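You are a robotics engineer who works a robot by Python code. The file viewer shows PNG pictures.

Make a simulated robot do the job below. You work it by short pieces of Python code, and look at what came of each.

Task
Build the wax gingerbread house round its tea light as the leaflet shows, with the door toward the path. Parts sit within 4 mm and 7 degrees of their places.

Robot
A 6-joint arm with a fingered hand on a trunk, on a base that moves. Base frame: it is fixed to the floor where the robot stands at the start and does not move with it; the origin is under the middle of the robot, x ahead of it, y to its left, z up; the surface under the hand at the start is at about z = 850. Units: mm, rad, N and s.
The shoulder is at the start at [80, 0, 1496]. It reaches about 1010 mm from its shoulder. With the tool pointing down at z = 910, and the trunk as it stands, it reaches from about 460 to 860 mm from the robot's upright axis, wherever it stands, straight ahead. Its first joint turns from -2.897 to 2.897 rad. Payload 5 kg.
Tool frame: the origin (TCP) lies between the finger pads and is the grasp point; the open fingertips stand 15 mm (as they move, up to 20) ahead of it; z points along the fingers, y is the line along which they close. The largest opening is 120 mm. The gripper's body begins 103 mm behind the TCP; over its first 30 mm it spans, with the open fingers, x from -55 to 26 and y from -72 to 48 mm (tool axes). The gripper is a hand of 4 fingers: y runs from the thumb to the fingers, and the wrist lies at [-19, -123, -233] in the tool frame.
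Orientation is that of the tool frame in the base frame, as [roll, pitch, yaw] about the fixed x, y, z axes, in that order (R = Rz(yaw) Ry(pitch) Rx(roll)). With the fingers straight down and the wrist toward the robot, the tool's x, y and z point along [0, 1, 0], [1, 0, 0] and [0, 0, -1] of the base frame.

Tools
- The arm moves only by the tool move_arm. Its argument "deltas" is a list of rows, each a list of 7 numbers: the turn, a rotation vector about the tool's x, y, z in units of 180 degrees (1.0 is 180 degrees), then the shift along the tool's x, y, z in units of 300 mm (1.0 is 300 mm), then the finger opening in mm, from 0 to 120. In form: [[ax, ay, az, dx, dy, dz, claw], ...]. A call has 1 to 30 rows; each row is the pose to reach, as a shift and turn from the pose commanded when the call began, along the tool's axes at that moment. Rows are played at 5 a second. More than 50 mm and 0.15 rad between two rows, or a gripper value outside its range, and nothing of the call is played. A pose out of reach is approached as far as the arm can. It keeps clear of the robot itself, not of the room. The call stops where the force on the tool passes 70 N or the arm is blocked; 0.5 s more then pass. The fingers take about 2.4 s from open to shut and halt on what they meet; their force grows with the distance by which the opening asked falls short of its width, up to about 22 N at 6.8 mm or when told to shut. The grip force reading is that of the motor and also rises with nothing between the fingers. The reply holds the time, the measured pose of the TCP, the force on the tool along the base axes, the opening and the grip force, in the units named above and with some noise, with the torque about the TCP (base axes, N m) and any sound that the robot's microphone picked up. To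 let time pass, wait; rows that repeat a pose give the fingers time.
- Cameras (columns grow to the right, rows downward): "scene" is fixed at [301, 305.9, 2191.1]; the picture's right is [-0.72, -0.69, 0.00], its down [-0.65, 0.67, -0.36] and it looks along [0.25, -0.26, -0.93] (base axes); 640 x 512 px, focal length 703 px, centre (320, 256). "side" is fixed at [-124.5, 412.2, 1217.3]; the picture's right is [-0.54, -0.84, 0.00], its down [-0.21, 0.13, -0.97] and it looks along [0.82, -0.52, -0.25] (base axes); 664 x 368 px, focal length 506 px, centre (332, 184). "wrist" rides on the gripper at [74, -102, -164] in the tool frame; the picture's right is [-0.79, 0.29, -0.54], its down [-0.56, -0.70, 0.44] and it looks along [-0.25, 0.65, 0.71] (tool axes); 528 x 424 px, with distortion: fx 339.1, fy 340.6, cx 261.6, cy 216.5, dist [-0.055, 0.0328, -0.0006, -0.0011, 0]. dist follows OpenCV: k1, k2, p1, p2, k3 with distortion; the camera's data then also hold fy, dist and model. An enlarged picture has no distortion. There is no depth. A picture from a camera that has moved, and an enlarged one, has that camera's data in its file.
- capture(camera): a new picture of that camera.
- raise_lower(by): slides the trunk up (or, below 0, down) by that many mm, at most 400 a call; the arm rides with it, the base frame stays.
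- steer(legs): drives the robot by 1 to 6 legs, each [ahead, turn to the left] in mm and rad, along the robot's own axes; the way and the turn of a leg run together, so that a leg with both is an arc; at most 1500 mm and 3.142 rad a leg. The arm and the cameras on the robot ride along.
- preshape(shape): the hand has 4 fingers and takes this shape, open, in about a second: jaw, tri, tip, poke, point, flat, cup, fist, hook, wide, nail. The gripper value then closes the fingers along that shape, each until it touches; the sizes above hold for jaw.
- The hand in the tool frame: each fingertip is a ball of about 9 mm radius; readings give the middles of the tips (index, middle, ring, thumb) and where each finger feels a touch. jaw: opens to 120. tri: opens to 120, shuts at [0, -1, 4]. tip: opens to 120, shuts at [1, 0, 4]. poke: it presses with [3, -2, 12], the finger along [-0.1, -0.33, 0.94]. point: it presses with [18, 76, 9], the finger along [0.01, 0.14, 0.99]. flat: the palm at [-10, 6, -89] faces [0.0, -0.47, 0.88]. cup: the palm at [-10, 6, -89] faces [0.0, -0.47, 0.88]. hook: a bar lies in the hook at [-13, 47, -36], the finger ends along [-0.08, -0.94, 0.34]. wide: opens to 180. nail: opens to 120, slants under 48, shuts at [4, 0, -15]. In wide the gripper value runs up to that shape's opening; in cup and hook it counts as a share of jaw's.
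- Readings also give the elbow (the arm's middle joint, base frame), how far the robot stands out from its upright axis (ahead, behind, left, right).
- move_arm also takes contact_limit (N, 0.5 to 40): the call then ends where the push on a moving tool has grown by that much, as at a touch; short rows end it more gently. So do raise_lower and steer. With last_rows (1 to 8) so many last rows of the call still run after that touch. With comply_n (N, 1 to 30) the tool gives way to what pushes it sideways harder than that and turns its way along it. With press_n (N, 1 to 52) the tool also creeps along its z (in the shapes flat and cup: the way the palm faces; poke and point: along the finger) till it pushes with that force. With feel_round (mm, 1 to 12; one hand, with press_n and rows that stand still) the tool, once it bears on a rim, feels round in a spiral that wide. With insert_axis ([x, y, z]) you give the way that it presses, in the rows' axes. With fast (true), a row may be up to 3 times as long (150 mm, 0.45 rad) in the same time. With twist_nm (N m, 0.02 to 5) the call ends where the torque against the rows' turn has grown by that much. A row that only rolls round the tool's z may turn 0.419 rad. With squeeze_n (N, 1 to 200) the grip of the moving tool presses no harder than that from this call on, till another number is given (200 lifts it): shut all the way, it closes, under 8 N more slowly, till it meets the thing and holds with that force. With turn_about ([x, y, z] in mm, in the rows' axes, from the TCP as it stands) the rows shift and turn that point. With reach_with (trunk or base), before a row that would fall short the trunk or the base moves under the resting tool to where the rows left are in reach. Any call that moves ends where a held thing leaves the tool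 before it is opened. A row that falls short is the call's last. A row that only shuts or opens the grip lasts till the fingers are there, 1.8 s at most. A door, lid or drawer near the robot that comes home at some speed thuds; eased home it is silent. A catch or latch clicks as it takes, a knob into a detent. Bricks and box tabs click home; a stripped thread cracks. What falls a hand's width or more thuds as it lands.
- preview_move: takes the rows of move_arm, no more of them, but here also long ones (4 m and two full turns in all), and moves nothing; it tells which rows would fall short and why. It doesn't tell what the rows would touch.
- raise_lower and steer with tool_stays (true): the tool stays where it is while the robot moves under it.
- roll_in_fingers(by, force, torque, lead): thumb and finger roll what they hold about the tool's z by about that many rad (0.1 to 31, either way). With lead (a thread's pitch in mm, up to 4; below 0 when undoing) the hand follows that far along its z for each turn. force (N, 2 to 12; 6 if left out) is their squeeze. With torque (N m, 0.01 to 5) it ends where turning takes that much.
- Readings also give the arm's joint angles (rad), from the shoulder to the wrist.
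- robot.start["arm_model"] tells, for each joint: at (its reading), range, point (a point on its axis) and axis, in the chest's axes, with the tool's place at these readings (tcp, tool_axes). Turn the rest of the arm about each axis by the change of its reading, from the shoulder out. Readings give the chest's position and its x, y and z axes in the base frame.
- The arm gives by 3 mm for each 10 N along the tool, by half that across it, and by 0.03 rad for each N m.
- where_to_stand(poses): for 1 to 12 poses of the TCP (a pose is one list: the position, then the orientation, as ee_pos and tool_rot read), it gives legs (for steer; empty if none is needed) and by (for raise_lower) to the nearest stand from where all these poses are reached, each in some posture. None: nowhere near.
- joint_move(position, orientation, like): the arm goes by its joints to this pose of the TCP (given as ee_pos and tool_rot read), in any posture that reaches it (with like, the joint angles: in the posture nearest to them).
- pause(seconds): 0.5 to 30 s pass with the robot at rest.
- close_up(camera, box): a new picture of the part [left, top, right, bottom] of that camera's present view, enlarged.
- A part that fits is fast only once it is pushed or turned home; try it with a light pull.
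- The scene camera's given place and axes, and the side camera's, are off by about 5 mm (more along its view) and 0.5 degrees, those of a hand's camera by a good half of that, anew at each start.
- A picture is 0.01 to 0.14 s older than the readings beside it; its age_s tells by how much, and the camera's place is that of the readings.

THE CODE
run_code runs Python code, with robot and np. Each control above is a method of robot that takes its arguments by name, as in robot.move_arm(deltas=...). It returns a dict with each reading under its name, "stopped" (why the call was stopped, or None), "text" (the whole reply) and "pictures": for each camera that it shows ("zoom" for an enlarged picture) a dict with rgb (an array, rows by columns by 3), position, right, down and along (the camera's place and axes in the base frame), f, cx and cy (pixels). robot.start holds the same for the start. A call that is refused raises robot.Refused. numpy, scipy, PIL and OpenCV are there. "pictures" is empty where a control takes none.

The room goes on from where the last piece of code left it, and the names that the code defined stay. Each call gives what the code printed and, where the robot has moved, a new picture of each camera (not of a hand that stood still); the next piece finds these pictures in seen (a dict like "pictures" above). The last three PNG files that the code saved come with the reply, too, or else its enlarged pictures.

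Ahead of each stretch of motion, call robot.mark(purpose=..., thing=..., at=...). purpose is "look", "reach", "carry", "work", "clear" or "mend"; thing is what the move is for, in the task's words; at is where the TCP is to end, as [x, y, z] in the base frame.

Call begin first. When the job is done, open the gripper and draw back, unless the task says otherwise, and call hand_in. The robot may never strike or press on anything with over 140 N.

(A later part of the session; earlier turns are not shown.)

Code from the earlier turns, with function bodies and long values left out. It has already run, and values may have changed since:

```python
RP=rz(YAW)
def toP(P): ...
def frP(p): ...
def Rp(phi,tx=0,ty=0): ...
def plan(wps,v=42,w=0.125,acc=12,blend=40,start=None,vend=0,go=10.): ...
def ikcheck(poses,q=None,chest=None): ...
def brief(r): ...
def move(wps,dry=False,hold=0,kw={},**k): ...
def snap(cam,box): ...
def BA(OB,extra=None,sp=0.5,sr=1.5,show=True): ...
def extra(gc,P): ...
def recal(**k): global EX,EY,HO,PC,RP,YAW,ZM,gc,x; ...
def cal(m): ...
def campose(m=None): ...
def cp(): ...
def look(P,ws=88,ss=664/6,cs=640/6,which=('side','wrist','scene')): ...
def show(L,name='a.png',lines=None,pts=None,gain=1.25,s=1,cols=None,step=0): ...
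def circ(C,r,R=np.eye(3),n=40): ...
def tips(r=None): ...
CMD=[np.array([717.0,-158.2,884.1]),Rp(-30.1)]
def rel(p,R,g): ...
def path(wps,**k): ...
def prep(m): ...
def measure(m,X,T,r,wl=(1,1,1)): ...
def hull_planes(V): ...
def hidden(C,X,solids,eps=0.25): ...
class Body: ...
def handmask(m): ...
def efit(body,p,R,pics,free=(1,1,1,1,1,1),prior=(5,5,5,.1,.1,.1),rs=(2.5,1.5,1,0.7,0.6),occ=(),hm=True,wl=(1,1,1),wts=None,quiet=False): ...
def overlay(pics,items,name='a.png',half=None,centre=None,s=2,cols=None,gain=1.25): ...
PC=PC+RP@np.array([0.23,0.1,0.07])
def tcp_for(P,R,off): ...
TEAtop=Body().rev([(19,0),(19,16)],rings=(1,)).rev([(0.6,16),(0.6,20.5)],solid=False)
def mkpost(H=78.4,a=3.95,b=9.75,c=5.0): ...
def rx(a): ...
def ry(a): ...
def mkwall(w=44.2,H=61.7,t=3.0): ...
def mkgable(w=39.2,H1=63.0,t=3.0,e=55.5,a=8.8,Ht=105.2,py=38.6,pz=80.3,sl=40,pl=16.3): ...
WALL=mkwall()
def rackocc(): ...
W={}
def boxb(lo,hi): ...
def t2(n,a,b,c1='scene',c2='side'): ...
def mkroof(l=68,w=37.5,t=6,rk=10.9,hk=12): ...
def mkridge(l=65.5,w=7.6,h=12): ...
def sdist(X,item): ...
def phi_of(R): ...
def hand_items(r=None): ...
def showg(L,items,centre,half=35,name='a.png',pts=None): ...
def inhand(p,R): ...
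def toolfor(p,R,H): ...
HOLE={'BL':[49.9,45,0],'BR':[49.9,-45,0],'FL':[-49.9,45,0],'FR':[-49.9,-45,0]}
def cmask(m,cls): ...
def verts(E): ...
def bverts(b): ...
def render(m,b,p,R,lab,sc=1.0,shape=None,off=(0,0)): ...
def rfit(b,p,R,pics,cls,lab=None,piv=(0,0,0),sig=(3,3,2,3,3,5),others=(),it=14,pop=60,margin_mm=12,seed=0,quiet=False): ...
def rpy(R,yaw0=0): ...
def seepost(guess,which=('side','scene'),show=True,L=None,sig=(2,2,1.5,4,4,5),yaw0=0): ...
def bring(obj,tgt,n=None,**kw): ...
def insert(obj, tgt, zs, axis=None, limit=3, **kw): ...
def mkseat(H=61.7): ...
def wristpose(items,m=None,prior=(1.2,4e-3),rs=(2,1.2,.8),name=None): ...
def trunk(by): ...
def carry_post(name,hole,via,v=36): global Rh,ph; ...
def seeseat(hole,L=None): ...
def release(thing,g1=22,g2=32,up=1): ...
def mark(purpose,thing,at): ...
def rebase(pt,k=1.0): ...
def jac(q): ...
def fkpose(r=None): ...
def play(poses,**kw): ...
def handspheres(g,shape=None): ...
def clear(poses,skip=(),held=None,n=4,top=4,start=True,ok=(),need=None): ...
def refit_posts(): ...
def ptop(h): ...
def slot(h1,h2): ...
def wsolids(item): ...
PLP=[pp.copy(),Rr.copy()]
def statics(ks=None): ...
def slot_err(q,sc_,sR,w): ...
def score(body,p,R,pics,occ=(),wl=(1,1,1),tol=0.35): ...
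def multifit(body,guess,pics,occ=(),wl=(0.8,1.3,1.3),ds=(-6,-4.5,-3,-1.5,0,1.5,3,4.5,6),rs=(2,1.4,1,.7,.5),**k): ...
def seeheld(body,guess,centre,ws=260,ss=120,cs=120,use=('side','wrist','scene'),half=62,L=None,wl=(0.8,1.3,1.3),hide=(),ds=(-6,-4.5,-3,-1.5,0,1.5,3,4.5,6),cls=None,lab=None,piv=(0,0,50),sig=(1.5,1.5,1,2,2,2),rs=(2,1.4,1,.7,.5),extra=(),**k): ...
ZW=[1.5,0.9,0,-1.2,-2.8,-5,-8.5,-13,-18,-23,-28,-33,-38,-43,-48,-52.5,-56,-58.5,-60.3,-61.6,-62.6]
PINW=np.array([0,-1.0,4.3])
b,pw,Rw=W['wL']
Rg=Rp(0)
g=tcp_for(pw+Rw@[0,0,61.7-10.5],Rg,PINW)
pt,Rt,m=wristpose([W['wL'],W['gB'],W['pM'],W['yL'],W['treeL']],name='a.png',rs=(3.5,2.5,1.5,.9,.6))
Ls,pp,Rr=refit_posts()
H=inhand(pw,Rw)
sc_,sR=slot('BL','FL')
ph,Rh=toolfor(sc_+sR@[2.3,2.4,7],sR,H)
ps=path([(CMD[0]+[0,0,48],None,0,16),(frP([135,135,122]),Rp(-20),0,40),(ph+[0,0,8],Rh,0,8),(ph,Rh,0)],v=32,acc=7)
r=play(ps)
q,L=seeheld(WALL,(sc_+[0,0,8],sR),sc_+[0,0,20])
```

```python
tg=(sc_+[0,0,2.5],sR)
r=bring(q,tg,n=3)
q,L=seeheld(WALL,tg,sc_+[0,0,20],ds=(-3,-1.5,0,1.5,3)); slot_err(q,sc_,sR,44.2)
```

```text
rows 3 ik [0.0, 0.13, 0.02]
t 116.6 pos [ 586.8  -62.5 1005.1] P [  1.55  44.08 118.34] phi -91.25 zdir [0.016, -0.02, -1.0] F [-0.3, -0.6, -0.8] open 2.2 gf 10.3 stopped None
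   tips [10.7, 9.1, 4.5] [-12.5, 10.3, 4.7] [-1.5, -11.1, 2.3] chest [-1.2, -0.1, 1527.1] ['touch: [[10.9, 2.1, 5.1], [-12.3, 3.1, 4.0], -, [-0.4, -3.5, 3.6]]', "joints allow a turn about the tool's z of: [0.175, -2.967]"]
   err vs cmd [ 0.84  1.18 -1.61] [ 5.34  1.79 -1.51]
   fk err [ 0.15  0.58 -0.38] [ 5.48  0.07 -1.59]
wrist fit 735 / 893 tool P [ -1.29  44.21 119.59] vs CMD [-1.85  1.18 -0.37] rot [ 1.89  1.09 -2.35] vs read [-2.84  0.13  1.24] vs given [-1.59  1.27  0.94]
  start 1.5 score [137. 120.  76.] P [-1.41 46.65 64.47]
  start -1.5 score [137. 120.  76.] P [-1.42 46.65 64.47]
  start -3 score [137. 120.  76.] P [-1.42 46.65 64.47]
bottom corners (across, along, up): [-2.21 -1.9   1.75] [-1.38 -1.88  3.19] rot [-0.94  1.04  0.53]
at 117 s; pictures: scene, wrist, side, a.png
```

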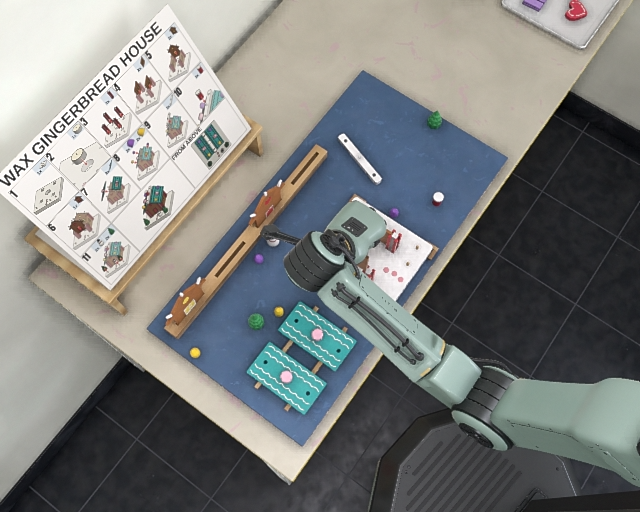

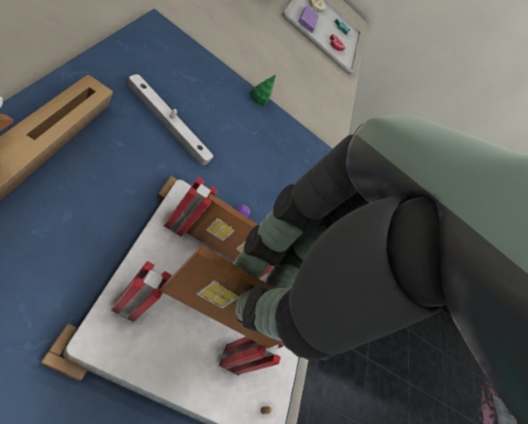

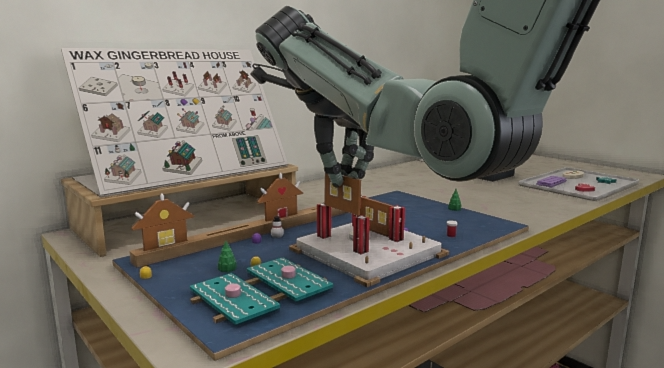

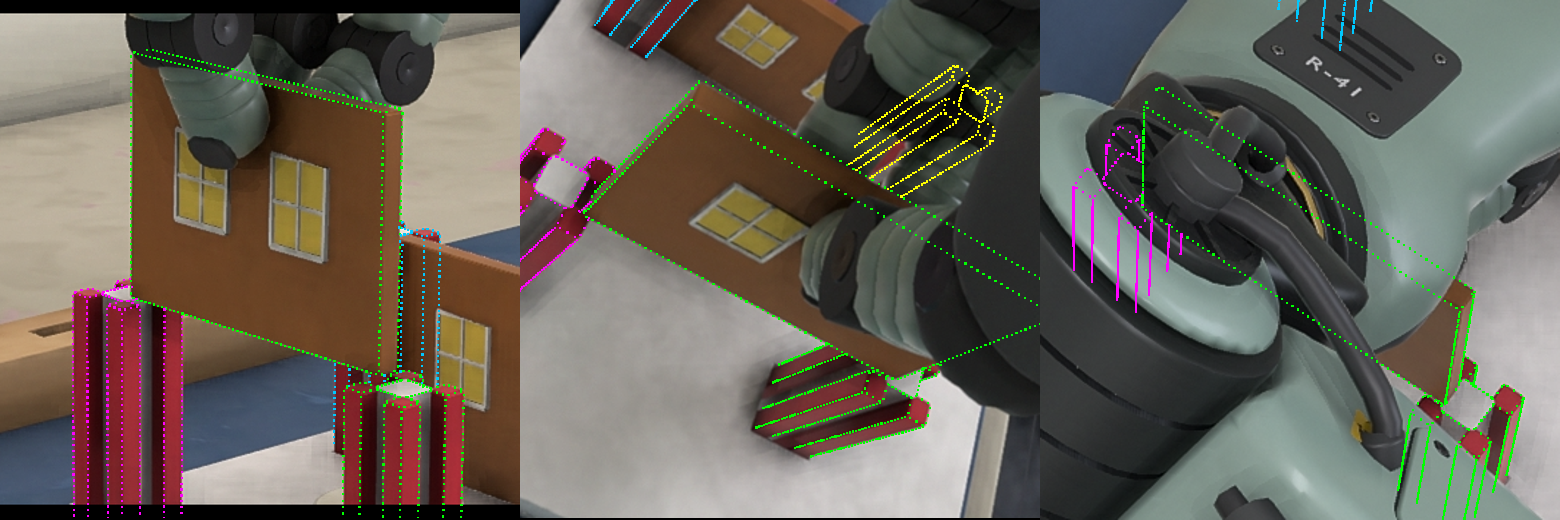

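```python
tg=(sc_+[0,0,2.0],sR)
r=bring(q,tg,n=3)
q,L=seeheld(WALL,tg,sc_+[0,0,20],ds=(-3,-1.5,0,1.5,3)); slot_err(q,sc_,sR,44.2)
```

```text
rows 3 ik [0.0, 0.15, 0.01]
t 117.6 pos [ 587.8  -64.  1006.6] P [  2.33  42.45 119.84] phi -91.72 zdir [0.032, -0.044, -0.999] F [-0.4, -0.2, 0.9] open 2.2 gf 10.2 stopped None
   tips [10.7, 9.1, 4.5] [-12.5, 10.3, 4.7] [-1.5, -11.1, 2.3] chest [-1.3, -0.1, 1527.1] ['touch: [[10.1, 2.1, 5.1], [-12.1, 2.9, 3.5], -, [0.0, -4.5, 3.4]]', "joints allow a turn about the tool's z of: [0.175, -2.967]"]
   err vs cmd [0.79 0.34 0.28] [0.14 1.01 0.24]
   fk err [ 0.2 -0.8 -0.2] [ 0.31 -0.75  0.23]
wrist fit 770 / 956 tool P [  0.2   42.76 119.26] vs CMD [-1.3   0.54 -0.3 ] rot [-3.32  1.87 -1.07] vs read [-2.13  0.31 -0.58] vs given [0.49 0.49 1.41]
  start -3 score [140. 121.  73.] P [ 0.97 43.98 64.15]
  start 1.5 score [142. 119.  73.] P [ 0.98 43.98 64.16]
  start 0 score [142. 119.  73.] P [ 0.98 43.99 64.16]
bottom corners (across, along, up): [0.8  0.49 2.13] [0.95 0.49 2.17] rot [-0.03 -0.22  0.1 ]
at 118 s; pictures: scene, wrist, side, a.png
```

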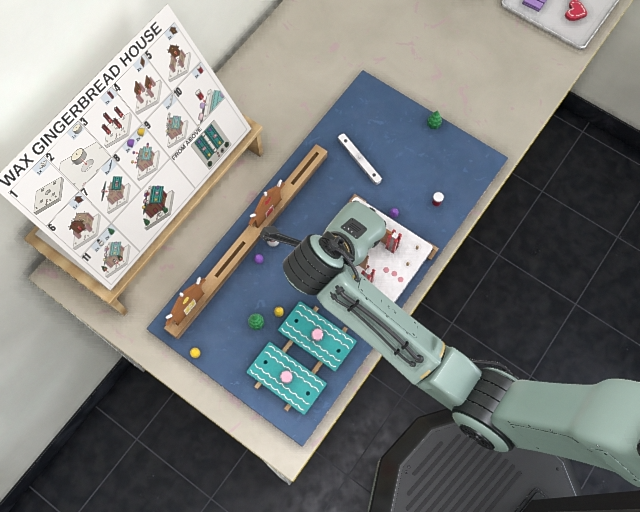

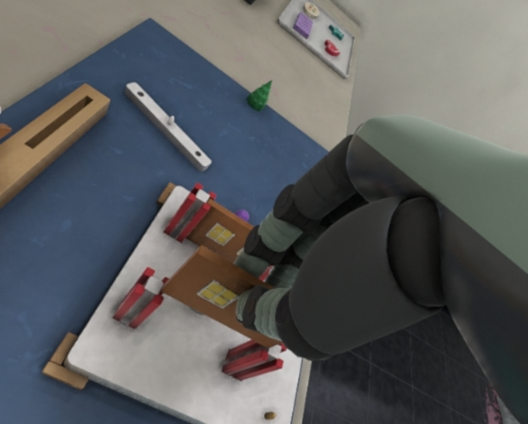

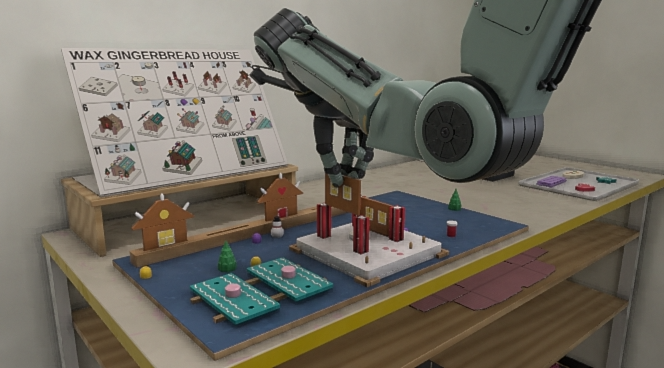

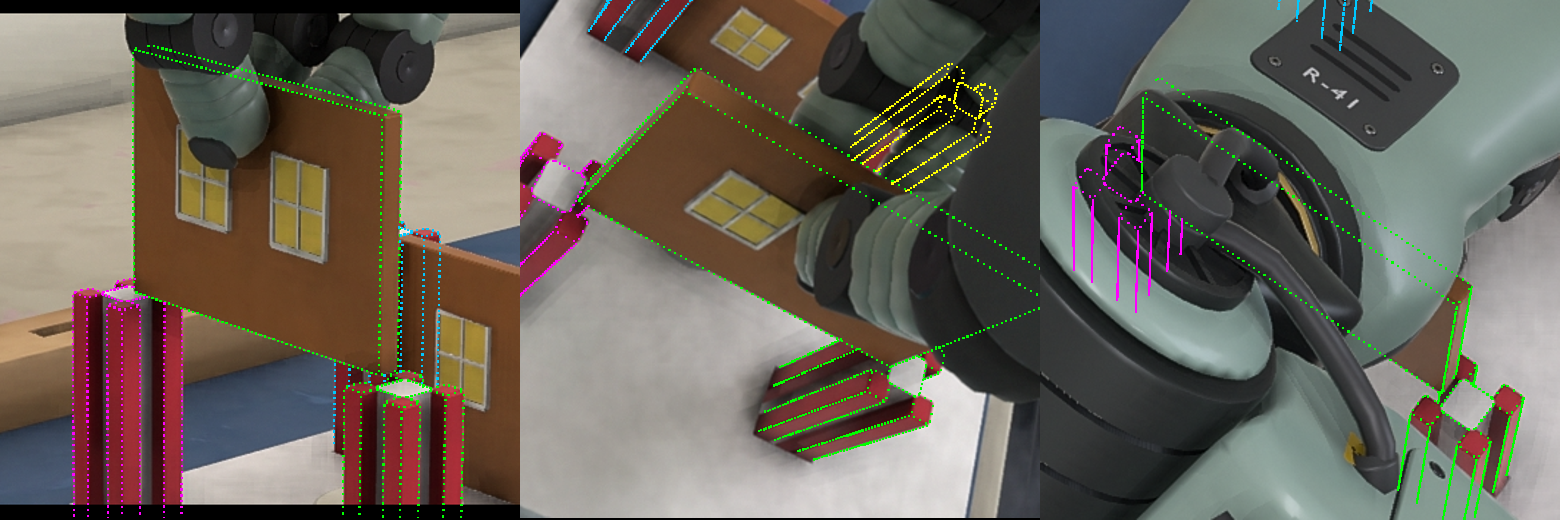

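```python
r=insert(q,(sc_+RP@[-0.2,-0.4,0],sR),ZW,limit=3)
L=look(sc_+[0,0,-20],ws=260,ss=120,cs=120)
overlay(list(L.values()),[(WALL,sc_+[0,0,-62],sR)],half=62,centre=sc_+[0,0,-20])
```

```text
rows 21 ik [0.0, 0.15, 0.01]
t 122.6 pos [586.8 -64.6 941.1] P [ 1.26 42.   54.34] phi -91.72 zdir [0.032, -0.044, -0.999] F [0.5, 0.6, 0.0] open 2.2 gf 10.3 stopped stopped in row 21: the force on the tool changed by as much as was asked; the commanded pose now lies on the row's line, as far along as the tool got
   tips [11.2, 8.0, 5.1] [-10.8, 8.7, 4.0] [-0.5, -11.6, 3.1] chest [-1.5, -0.2, 1527.1] ['touch: [[11.0, 1.2, 5.7], [-12.1, 2.2, 4.6], -, [0.0, -3.6, 4.5]]', "joints allow a turn about the tool's z of: [0.524, -3.491]", "stopped in row 21: the force on the tool changed by as much as was asked; the commanded pose now lies on the row's line, as far along as the tool got"]
   err vs cmd [0. 0. 0.] [0. 0. 0.]
   fk err [ 0.32 -0.17  1.15] [ 1.77 -1.22  0.79]
   stopped 0 short of the last row
at 123 s; pictures: scene, wrist, side, a.png
```

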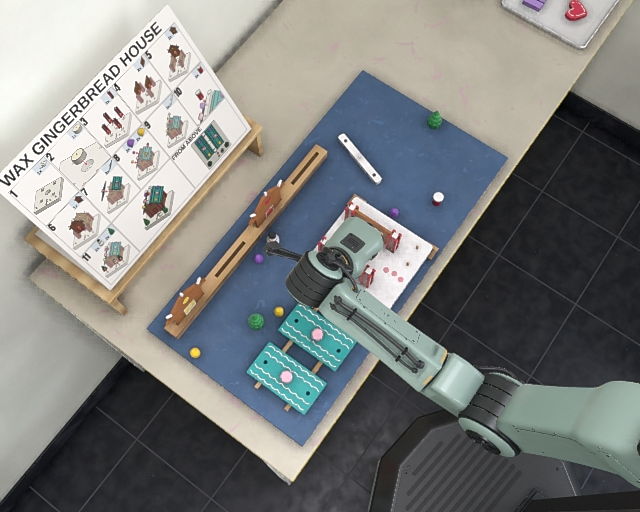

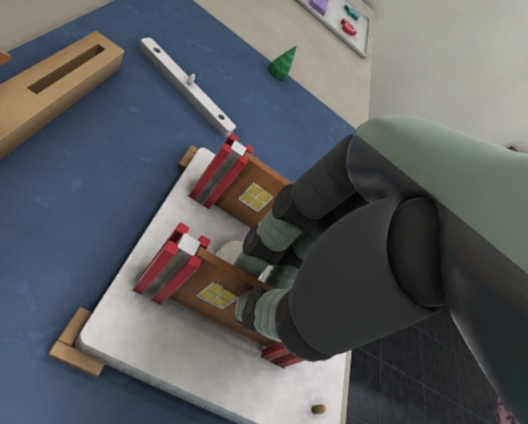

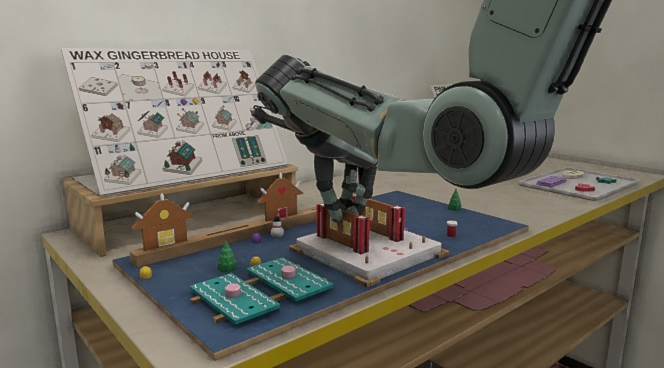

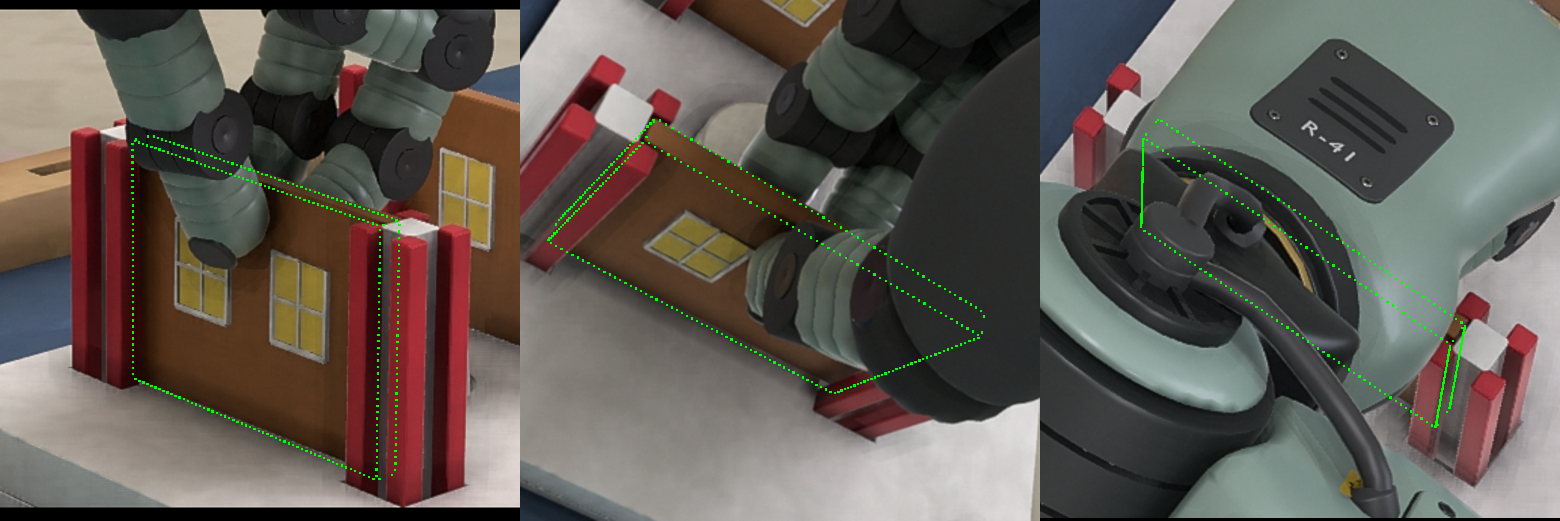

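```python
W['wallL']=[WALL,sc_-[0,0,62],sR]
CMD[0]=CMD[0]+[0,0,1.0]
release('side wall',12,24,up=2)
b,pw,Rw=W['gB']; Rg=Rp(0); g=tcp_for(pw+Rw@[0,0,87],Rg,PINW)
ps=path([(CMD[0]+[0,0,52],None,26,20),(frP([110,215,140]),Rp(-30),26,40),(g+[0,0,68],Rg,26,18),(g+[0,0,34],Rg,26)])
clear(ps,need=5,top=6); mark('reach','back gable',g)
r=play(ps)
pt,Rt,m=wristpose([W['gB'],W['pM'],W['yL'],W['treeL']],name='a.png',rs=(3.5,2.5,1.5,.9,.6))
Ls,pp,Rr=refit_posts(); PLP[:]=[pp,Rr]
overlay(list(Ls.values()),[W['wallR'],W['wallL']]+[W['post'+h] for h in HOLE],'b.png',half=90,centre=PC+[0,0,30])
```

```text
rows 2 ik [0.0, 0.28, 0.01]
t 124.3 pos [584.3 -66.  944.3] P [-1.41 40.95 57.54] phi -91.72 zdir [0.034, -0.043, -0.999] F [-0.4, -1.2, -0.4] open 23.4 gf 0.0 stopped None
   tips [11.0, 21.2, 4.9] [-11.6, 21.2, 3.8] [-0.3, -21.9, 2.8] chest [-1.4, -0.2, 1527.1] ["joints allow a turn about the tool's z of: [0.524, -3.491]"]
   err vs cmd [-1.97 -1.82 -0.26] [-2.54 -0.97  2.03]
   fk err [-1.04  0.01 -0.64] [-3.03  0.69  2.93]
clear [('wallL', 8.0), ('gB', 10.0), ('postFL', 17.6), ('postBL', 18.9), ('postFR', 21.1), ('postBR', 24.3)]
rows 19 ik [0.0, 0.19, 0.1]
t 128.6 pos [746.8 207.7 990.9] P [196.83 289.99 104.14] phi 0.04 zdir [-0.002, 0.003, -1.0] F [0.0, -0.3, 0.3] open 26.3 gf 0.1 stopped None
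   tips [11.2, 21.5, 5.2] [-10.9, 22.1, 4.4] [0.4, -23.5, 2.7] chest [-1.2, -0.1, 1527.1] ["joints allow a turn about the tool's z of: [1.222, -1.396]"]
   err vs cmd [-0.01  0.34 -0.02] [2.75 1.99 0.68]
   fk err [0.63 0.31 0.35] [2.83 1.35 0.67]
wrist fit 162 / 247 tool P [197.41 290.03 105.65] vs CMD [0.61 0.38 1.49] rot [-1.94 -2.69  5.53] vs read [0.58 0.04 1.51] vs given [ 0.65 -0.34  1.11]
fit P [ 0.38 -0.07  0.  ] rot deg (plate axes) [0.   0.   0.17] ['side 283/759', 'scene 364/759']
BL foot [50.12 45.46  0.23] top [50.46 45.23 61.93] yaw 0.3
BR foot [ 50.36 -44.67   0.2 ] top [ 50.64 -44.76  61.9 ] yaw -0.4
FL foot [-49.9   44.86   0.41] top [-49.66  44.59  62.11] yaw 0.3
FR foot [-49.89 -44.38   0.4 ] top [-49.58 -44.79  62.1 ] yaw 0.7
at 129 s; pictures: scene, wrist, side, a.png, b.png
```

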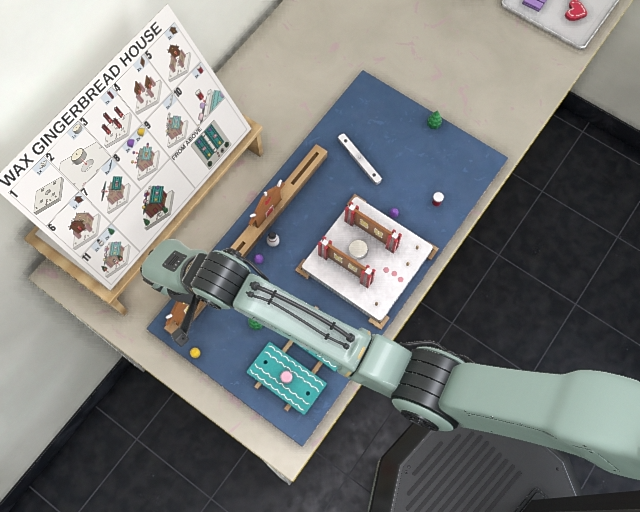

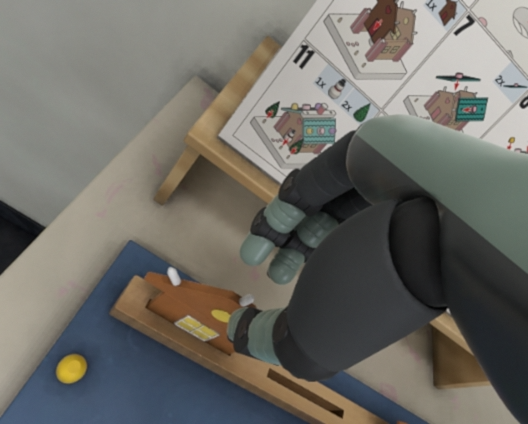

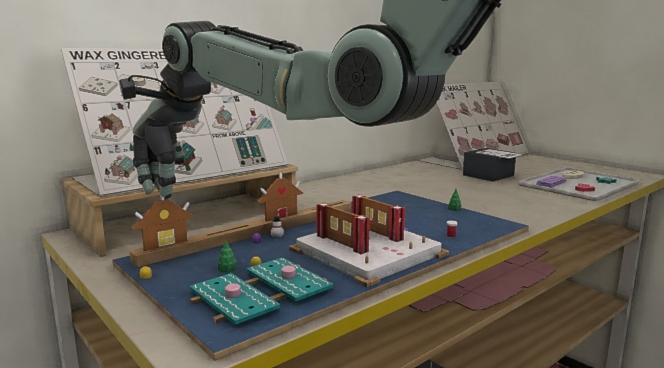

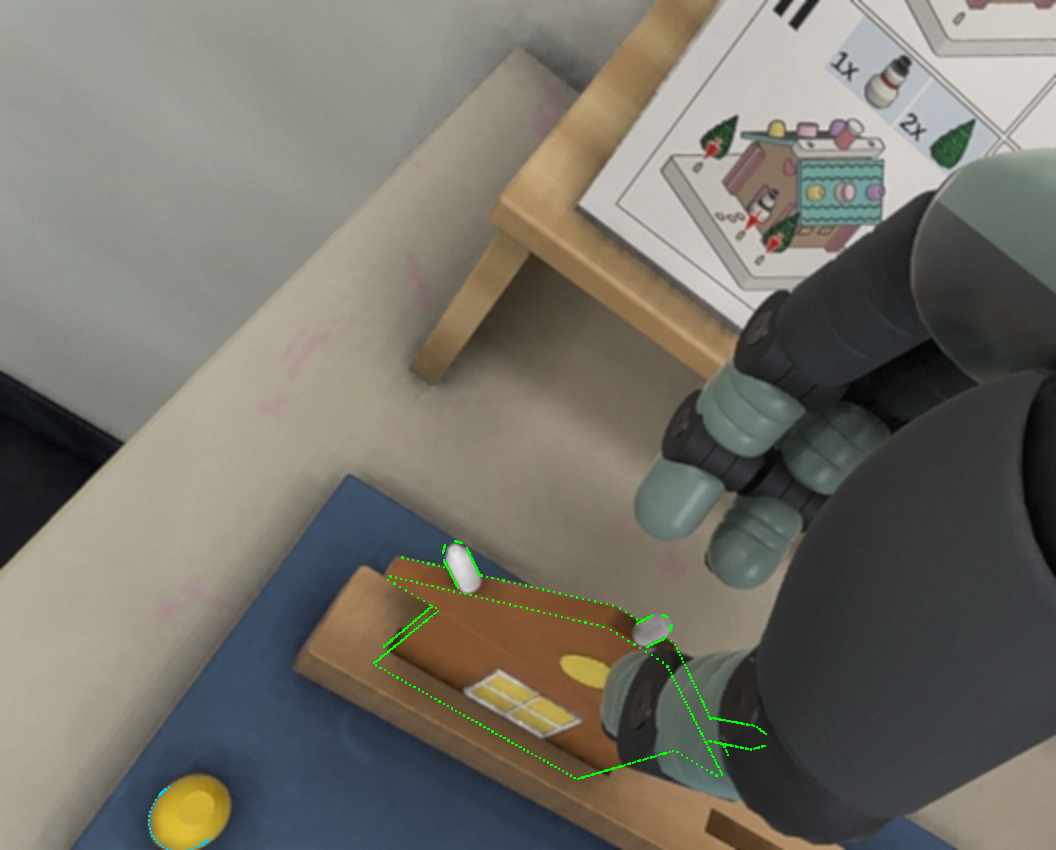

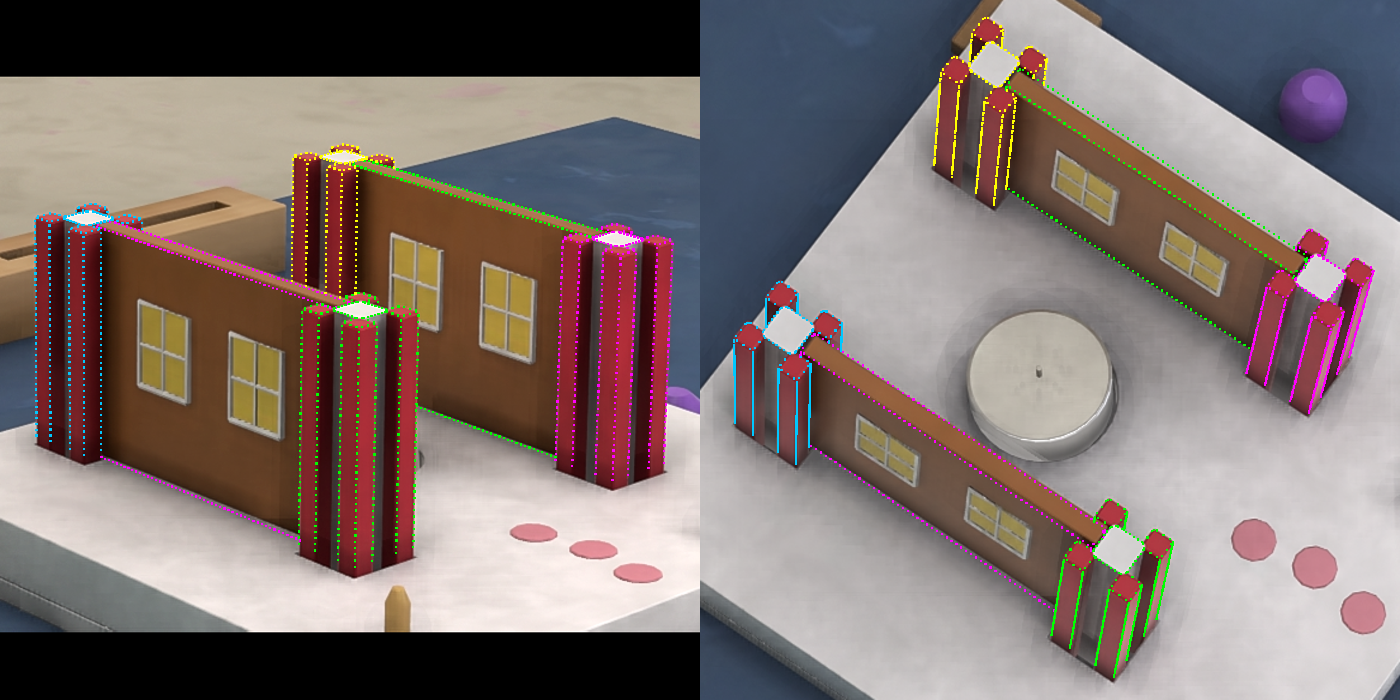

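```python
efit(TEAtop,frP([1,0.3,-5.7]),RP,[Ls['scene']],free=(1,1,0,1,1,0),rs=(1,.7,.5))
GABLE=mkgable(pz=79.7,pl=16.0)
for n in ('gB','gF'): W[n][0]=GABLE
rebase(pt,0.6)
ps=path([(g+[0,0,16],Rg,23),(g,Rg,18)],v=16,acc=6)
r=play(ps+[(g,Rg,0),(g,Rg,0)],squeeze_n=10)
assert r['grasp_force']>5 and 'touch' in r
H=inhand(pw,Rw); W.pop('gB')
sc_,sR=slot('BL','BR'); print(toP(sc_),phi_of(sR))
ph,Rh=toolfor(sc_+sR@[1.5,0,7],sR,H)
ps=path([(CMD[0]+[0,0,52],None,0,18),(frP([115,160,166]),Rh,0,40),(ph+[0,0,8],Rh,0,8),(ph,Rh,0)],v=34,acc=7)
clear(ps,held=(GABLE,*H,4),top=6,need=6,ok=('held-rack','held-mat'))
mark('carry','back gable',ph-[0,0,69])
r=play(ps)
q,L=seeheld(GABLE,(sc_+[0,0,7],sR),sc_+[0,0,35],half=75,ss=150,cs=130,ws=280); slot_err(q,sc_,sR,39.2)
```

```text
fit P [ 0.24  1.48 -5.7 ] rot deg (plate axes) [ 4.54  2.04 -0.  ] ['scene 130/175']
rows 8 ik [0.0, 0.87, 0.03]
t 131.6 pos [746.3 207.1 954.1] P [196.26 289.46  67.34] phi -0.02 zdir [-0.001, 0.002, -1.0] F [-0.3, 1.0, 0.4] open 0.7 gf 10.0 stopped None
   tips [10.5, 10.1, 5.2] [-11.8, 9.9, 4.3] [-0.4, -10.1, 3.6] chest [-1.1, -0.1, 1527.1] ['mean force: [0.14, -0.36, -0.04]', 'touch: [[11.3, 3.3, 4.5], [-11.4, 3.1, 3.9], -, [0.0, -3.2, 4.5]]', "joints allow a turn about the tool's z of: [1.222, -1.222]"]
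   err vs cmd [-0.51 -0.26 -2.82] [ 1.9   0.86 -0.33]
   fk err [-0.93 -0.06 -1.96] [2.27 1.69 0.75]
[50.55  0.23 62.  ] 0.11308742750538066
clear [('held-rack', -11.1), ('held-mat', 1.6), ('held-postBR', 7.1), ('held-postBL', 7.1), ('held-wallR', 7.3), ('held-wallL', 7.3)]
rows 17 ik [0.0, 0.49, 0.1]
t 135.5 pos [ 645.  -100.1 1045.7] P [ 54.09  -1.09 158.94] phi 0.10 zdir [-0.014, 0.007, -1.0] F [0.2, -1.2, -1.1] open 0.8 gf 10.1 stopped None
   tips [10.5, 10.1, 5.2] [-11.8, 9.9, 4.3] [-0.4, -10.1, 3.6] chest [-1.3, -0.2, 1527.1] ['touch: [[10.7, 3.0, 5.1], [-12.5, 3.8, 4.4], -, [-0.3, -3.0, 3.3]]', "joints allow a turn about the tool's z of: [1.92, -1.396]"]
   err vs cmd [ 1.15 -1.17 -1.35] [ 2.08  0.28 -1.71]
   fk err [ 0.39 -1.18 -1.43] [ 1.82  0.93 -2.17]
wrist fit 869 / 1178 tool P [ 54.93  -0.99 158.52] vs CMD [ 1.82 -1.21 -1.77] rot [ 0.98  2.19 -0.74] vs read [ 0.84  0.1  -0.42] vs given [ 1.16  0.27 -0.28]
  start -1.5 score [239. 188. 182.] P [51.45  0.17 69.02]
  start 0 score [239. 188. 181.] P [51.45  0.16 69.02]
  start 1.5 score [239. 188. 181.] P [51.45  0.16 69.02]
bottom corners (across, along, up): [-0.09 -0.09  7.39] [ 1.89 -0.06  6.64] rot [0.52 1.76 1.46]
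at 135 s; pictures: scene, wrist, side, a.png
```

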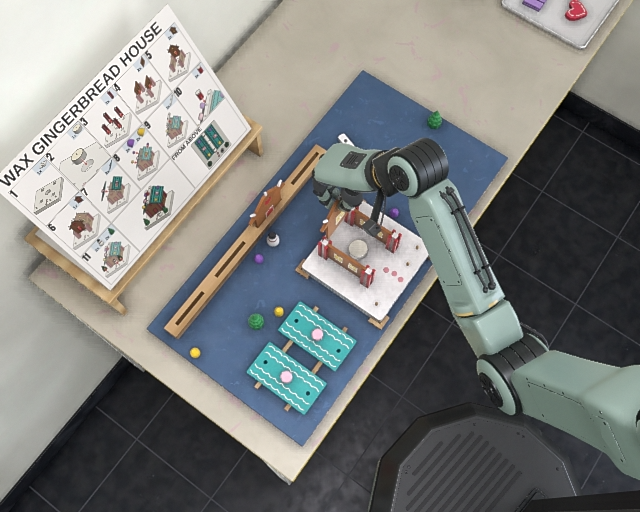

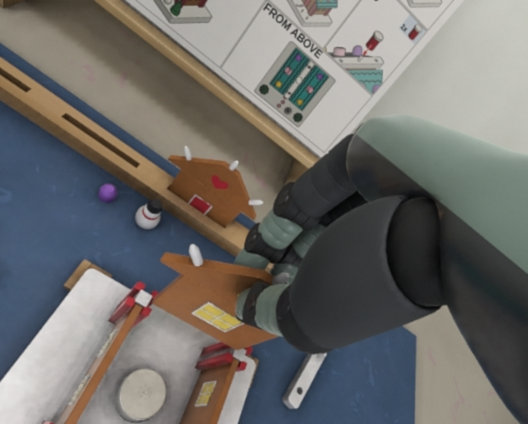

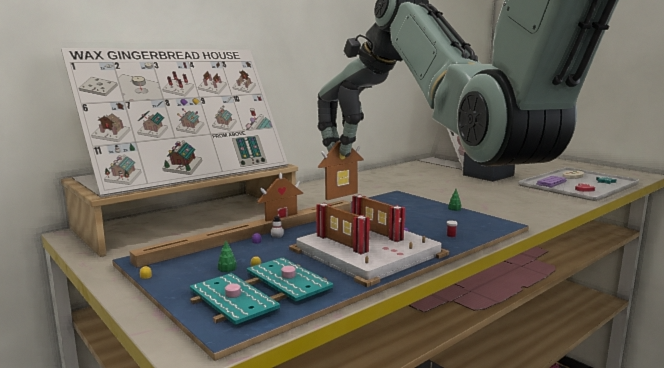

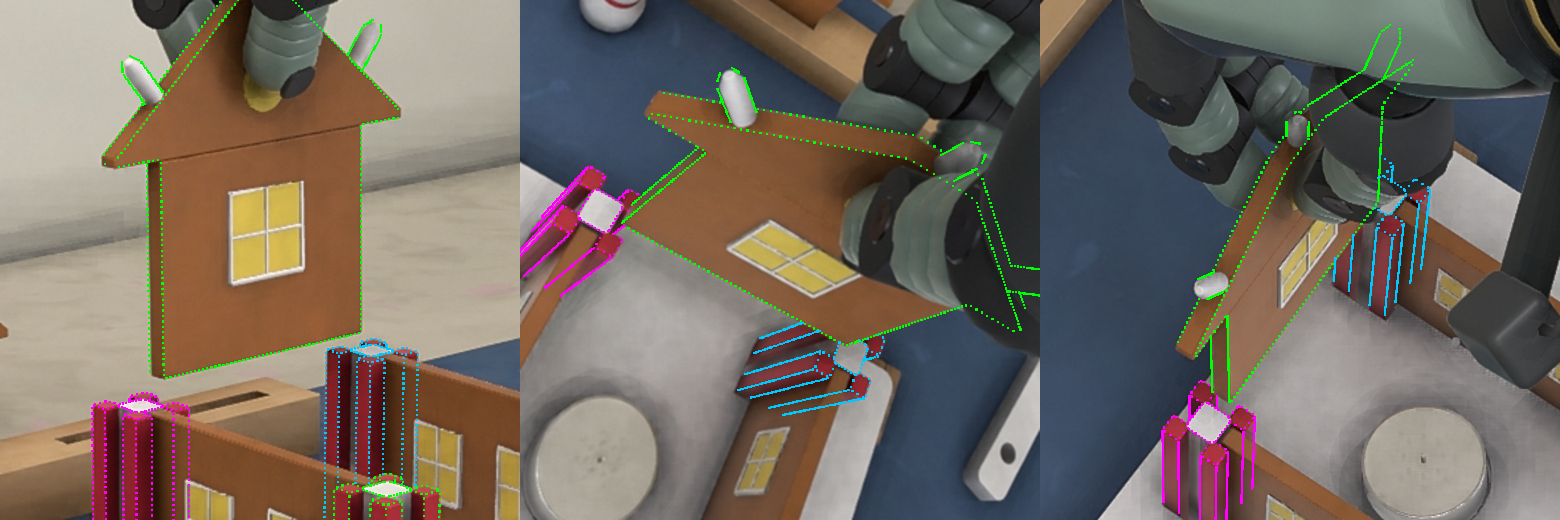

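```python
tg=(sc_+[0,0,2.3],sR)
r=bring(q,tg,n=3)
q,L=seeheld(GABLE,tg,sc_+[0,0,35],half=75,ss=150,cs=130,ws=280,ds=(-3,-1.5,0,1.5,3)); slot_err(q,sc_,sR,39.2)
```

```text
rows 3 ik [0.0, 0.52, 0.02]
t 136.4 pos [ 640.7  -98.6 1040.6] P [ 50.03   0.98 153.84] phi -1.05 zdir [0.016, -0.003, -1.0] F [0.3, -0.6, -0.6] open 0.8 gf 10.0 stopped None
   tips [10.5, 10.1, 5.2] [-11.8, 9.9, 4.3] [-0.4, -10.1, 3.6] chest [-1.3, -0.3, 1527.1] ['touch: [[11.4, 3.2, 5.2], [-12.4, 3.2, 3.4], -, [-0.1, -2.9, 4.3]]', "joints allow a turn about the tool's z of: [1.92, -1.571]"]
   err vs cmd [ 0.64 -0.05 -1.73] [0.66 1.78 3.68]
   fk err [ 0.42 -0.93 -1.75] [0.   2.22 3.87]
wrist fit 881 / 1143 tool P [ 51.04   0.5  153.4 ] vs CMD [ 1.64 -0.61 -2.17] rot [-0.69  5.89  6.72] vs read [ 1.01 -0.48 -0.44] vs given [ 1.12 -0.18 -1.88]
  start 1.5 score [240. 188. 179.] P [49.84  0.86 63.84]
  start 3 score [240. 188. 179.] P [49.84  0.86 63.84]
  start 0 score [240. 188. 179.] P [49.84  0.86 63.84]
bottom corners (across, along, up): [-0.99  0.63  1.83] [-0.42  0.63  1.85] rot [-0.01  0.29  0.41]
at 136 s; pictures: scene, wrist, side, a.png
```

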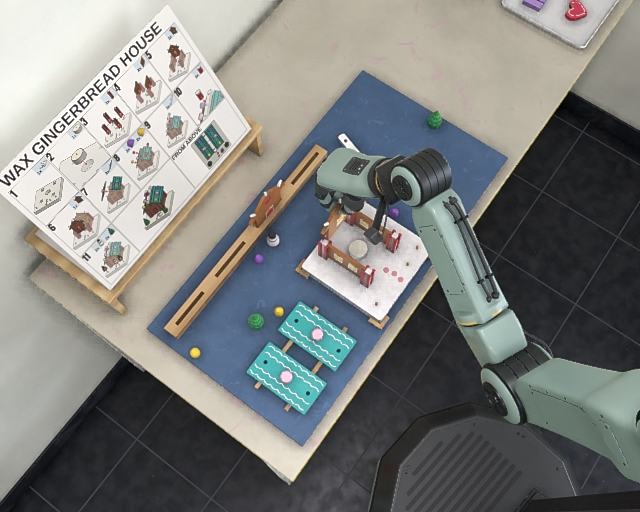

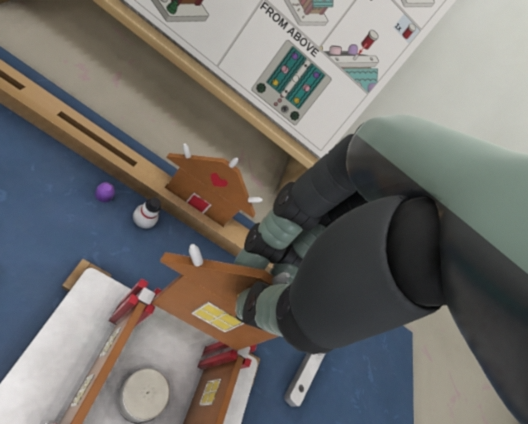

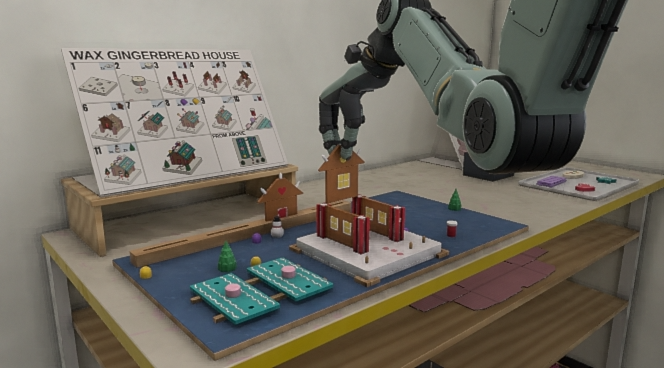

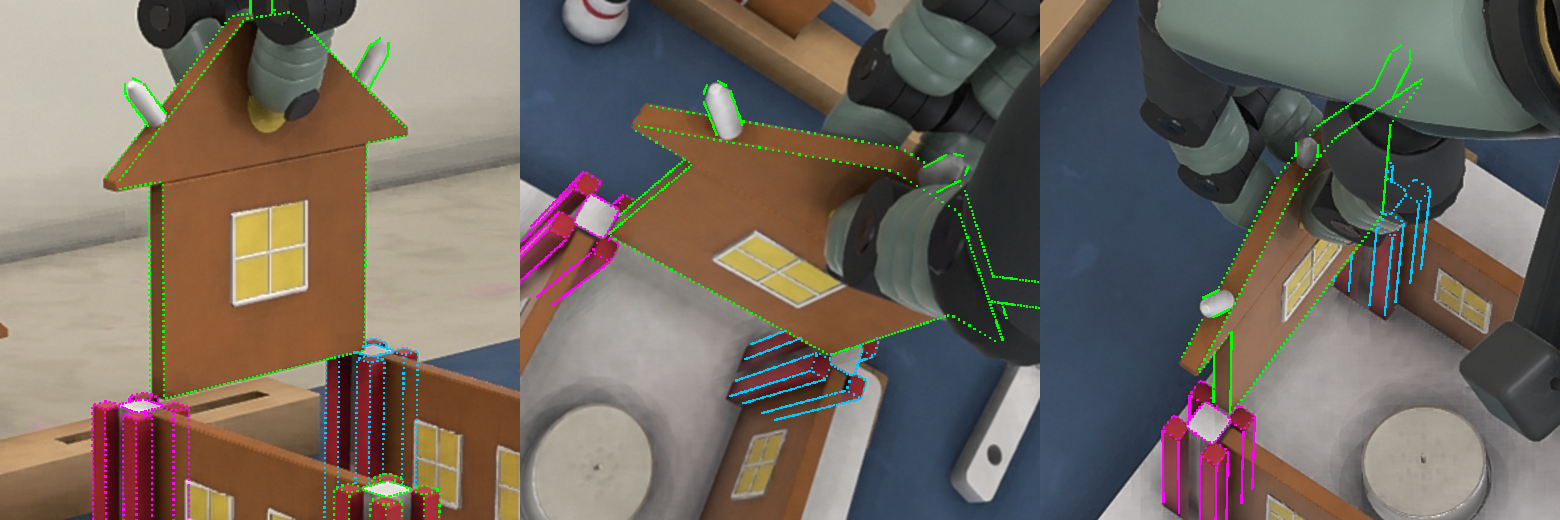

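```python
r=insert(q,(sc_+RP@[-0.25,-0.15,0],sR),ZW,limit=3)
L=look(sc_+[0,0,-5],ws=280,ss=140,cs=130)
overlay(list(L.values()),[(GABLE,sc_+[0,0,-62],sR)],half=72,centre=sc_+[0,0,-5])
```

```text
rows 21 ik [0.0, 0.56, 0.01]
t 141.0 pos [640.5 -99.2 976.5] P [49.75  0.41 89.74] phi -1.56 zdir [0.016, -0.005, -1.0] F [-0.1, -0.4, 2.6] open 0.4 gf 10.7 stopped None
   tips [10.5, 10.1, 5.2] [-11.8, 9.9, 4.3] [-0.4, -10.1, 3.6] chest [-1.5, -0.3, 1527.1] ['touch: [[10.7, 3.0, 5.1], [-12.2, 4.3, 3.8], -, [0.0, -2.7, 4.3]]', "joints allow a turn about the tool's z of: [2.269, -2.269]"]
   err vs cmd [ 0.33  0.14 -1.39] [-2.1   5.51  1.88]
   fk err [ 0.59 -0.21 -1.59] [-0.03  7.13  2.31]
at 141 s; pictures: scene, wrist, side, a.png
```

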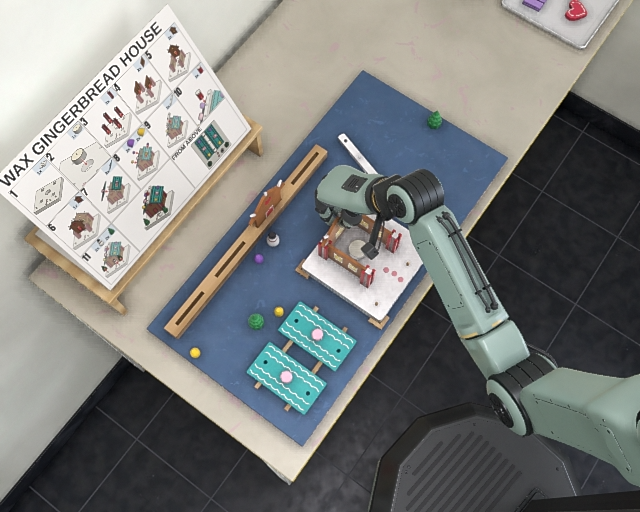

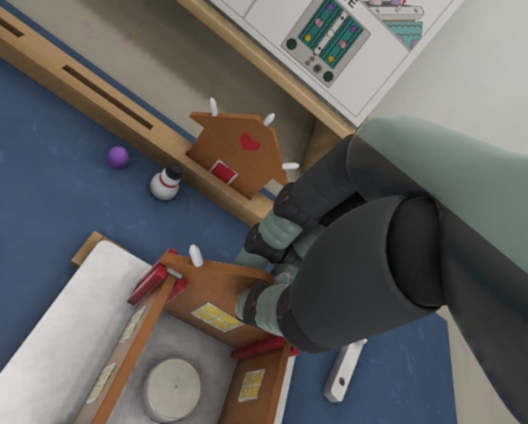

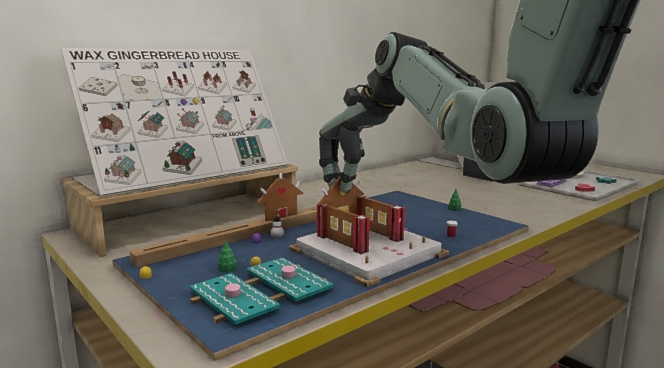

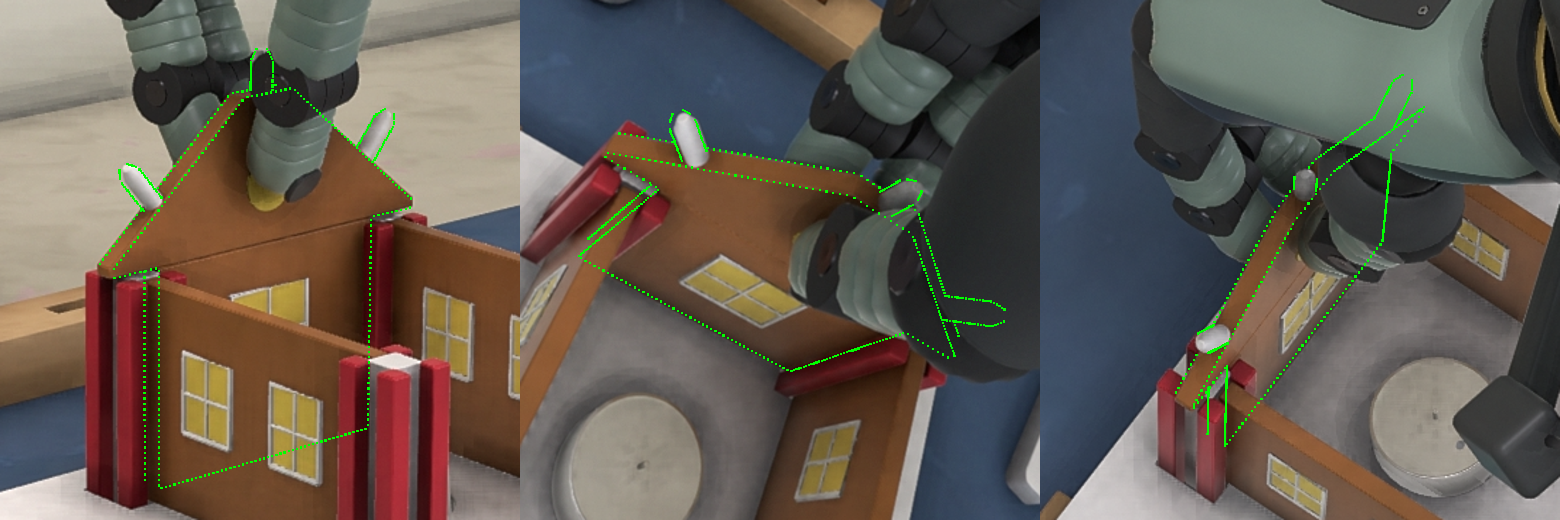

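```python
W['gabB']=[GABLE,sc_-[0,0,62],sR]
def checktea(use=('wrist','scene')):
    Lt=look(PC+[0,0,10],ws=200,which=use)
    if 'wrist' in use: wristpose(statics(),m=Lt['wrist'],prior=(1.5,5e-3),rs=(3.5,2.5,1.5,.9,.6))
    TW=Body().ring([0,0,16],18.1,step=.7).rev([(0.6,16),(0.6,20.5)],solid=False)
    occ=sum([wsolids(W[k]) for k in W if k.startswith(('post','wall','gab'))],[])
    qt=efit(TW,frP([1,0.3,-5.7]),RP,list(Lt.values()),free=(1,1,1,1,1,0),rs=(1.2,.8,.5,.4),occ=occ)
    print('top centre',toP(qt[0]+qt[1][:,2]*16))
    overlay(list(Lt.values()),[(TW,*qt)],'c.png',half=26,centre=PC+[0,0,8])
checktea()
release('back gable',12,24,up=2)
b,pw,Rw=W['gF']; Rg=Rp(0); g=tcp_for(pw+Rw@[0,0,88],Rg,PINW)
ps=path([(CMD[0]+[0,0,58],None,26,16),(g+[0,0,70],Rg,26,22),(g+[0,0,34],Rg,26)])
clear(ps,need=5,top=6); mark('reach','door gable',g)
r=play(ps)
pt,Rt,m=wristpose([W['gF'],W['pM'],W['snow'],W['gabB']],name='a.png',rs=(3.5,2.5,1.5,.9,.6))
```

```text
wrist fit 531 / 589 tool P [51.55 -0.33 88.87] vs CMD [ 2.14 -0.64 -2.25] rot [ 0.42  1.7  -3.56] vs read [ 1.79 -0.74 -0.87] vs given [ 1.17 -0.17 -2.61]
fit P [ 1.08  2.37 -3.31] rot deg (plate axes) [ 2.63  0.6  -0.01] ['wrist 114/173', 'scene 89/140']
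top centre [ 1.25  1.63 12.68]
rows 2 ik [0.0, 0.73, 0.01]
t 142.7 pos [ 639.4 -100.1  977.2] P [48.54 -0.33 90.44] phi -1.56 zdir [0.016, -0.005, -1.0] F [0.1, -0.2, -0.2] open 23.9 gf 0.0 stopped None
   tips [10.4, 21.2, 4.8] [-12.3, 20.3, 5.0] [0.1, -21.6, 2.7] chest [-1.4, -0.3, 1527.1] ["joints allow a turn about the tool's z of: [2.269, -2.269]"]
   err vs cmd [-0.77 -0.76 -2.69] [-2.1   5.51  1.88]
   fk err [ 0.31 -0.05 -2.26] [-0.37  7.15  3.25]
clear [('gabB', 7.6), ('gF', 10.2), ('postBR', 19.3), ('postBL', 19.9), ('wallR', 21.7), ('wallL', 23.2)]
rows 10 ik [0.0, 0.59, 0.13]
t 145.1 pos [780.3 -38.8 989.6] P [196.47  41.22 102.84] phi -0.25 zdir [-0.002, 0.004, -1.0] F [0.5, 0.4, -0.1] open 27.0 gf 0.0 stopped None
   tips [10.1, 21.9, 4.6] [-11.8, 21.6, 4.7] [-0.4, -22.9, 4.1] chest [-1.0, -0.2, 1527.1] ["joints allow a turn about the tool's z of: [1.571, -0.873]"]
   err vs cmd [-0.5   1.25 -1.8 ] [ 3.75  2.11 -4.32]
   fk err [-0.48  1.65 -0.89] [ 4.21 -0.99 -2.1 ]
wrist fit 221 / 298 tool P [194.65  42.51 106.37] vs CMD [-2.14  2.59  1.73] rot [ -5.32 -22.63  11.98] vs read [-1.82  1.29  3.53] vs given [-1.58  0.41  3.74]
at 145 s; pictures: scene, wrist, side, c.png, a.png
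```

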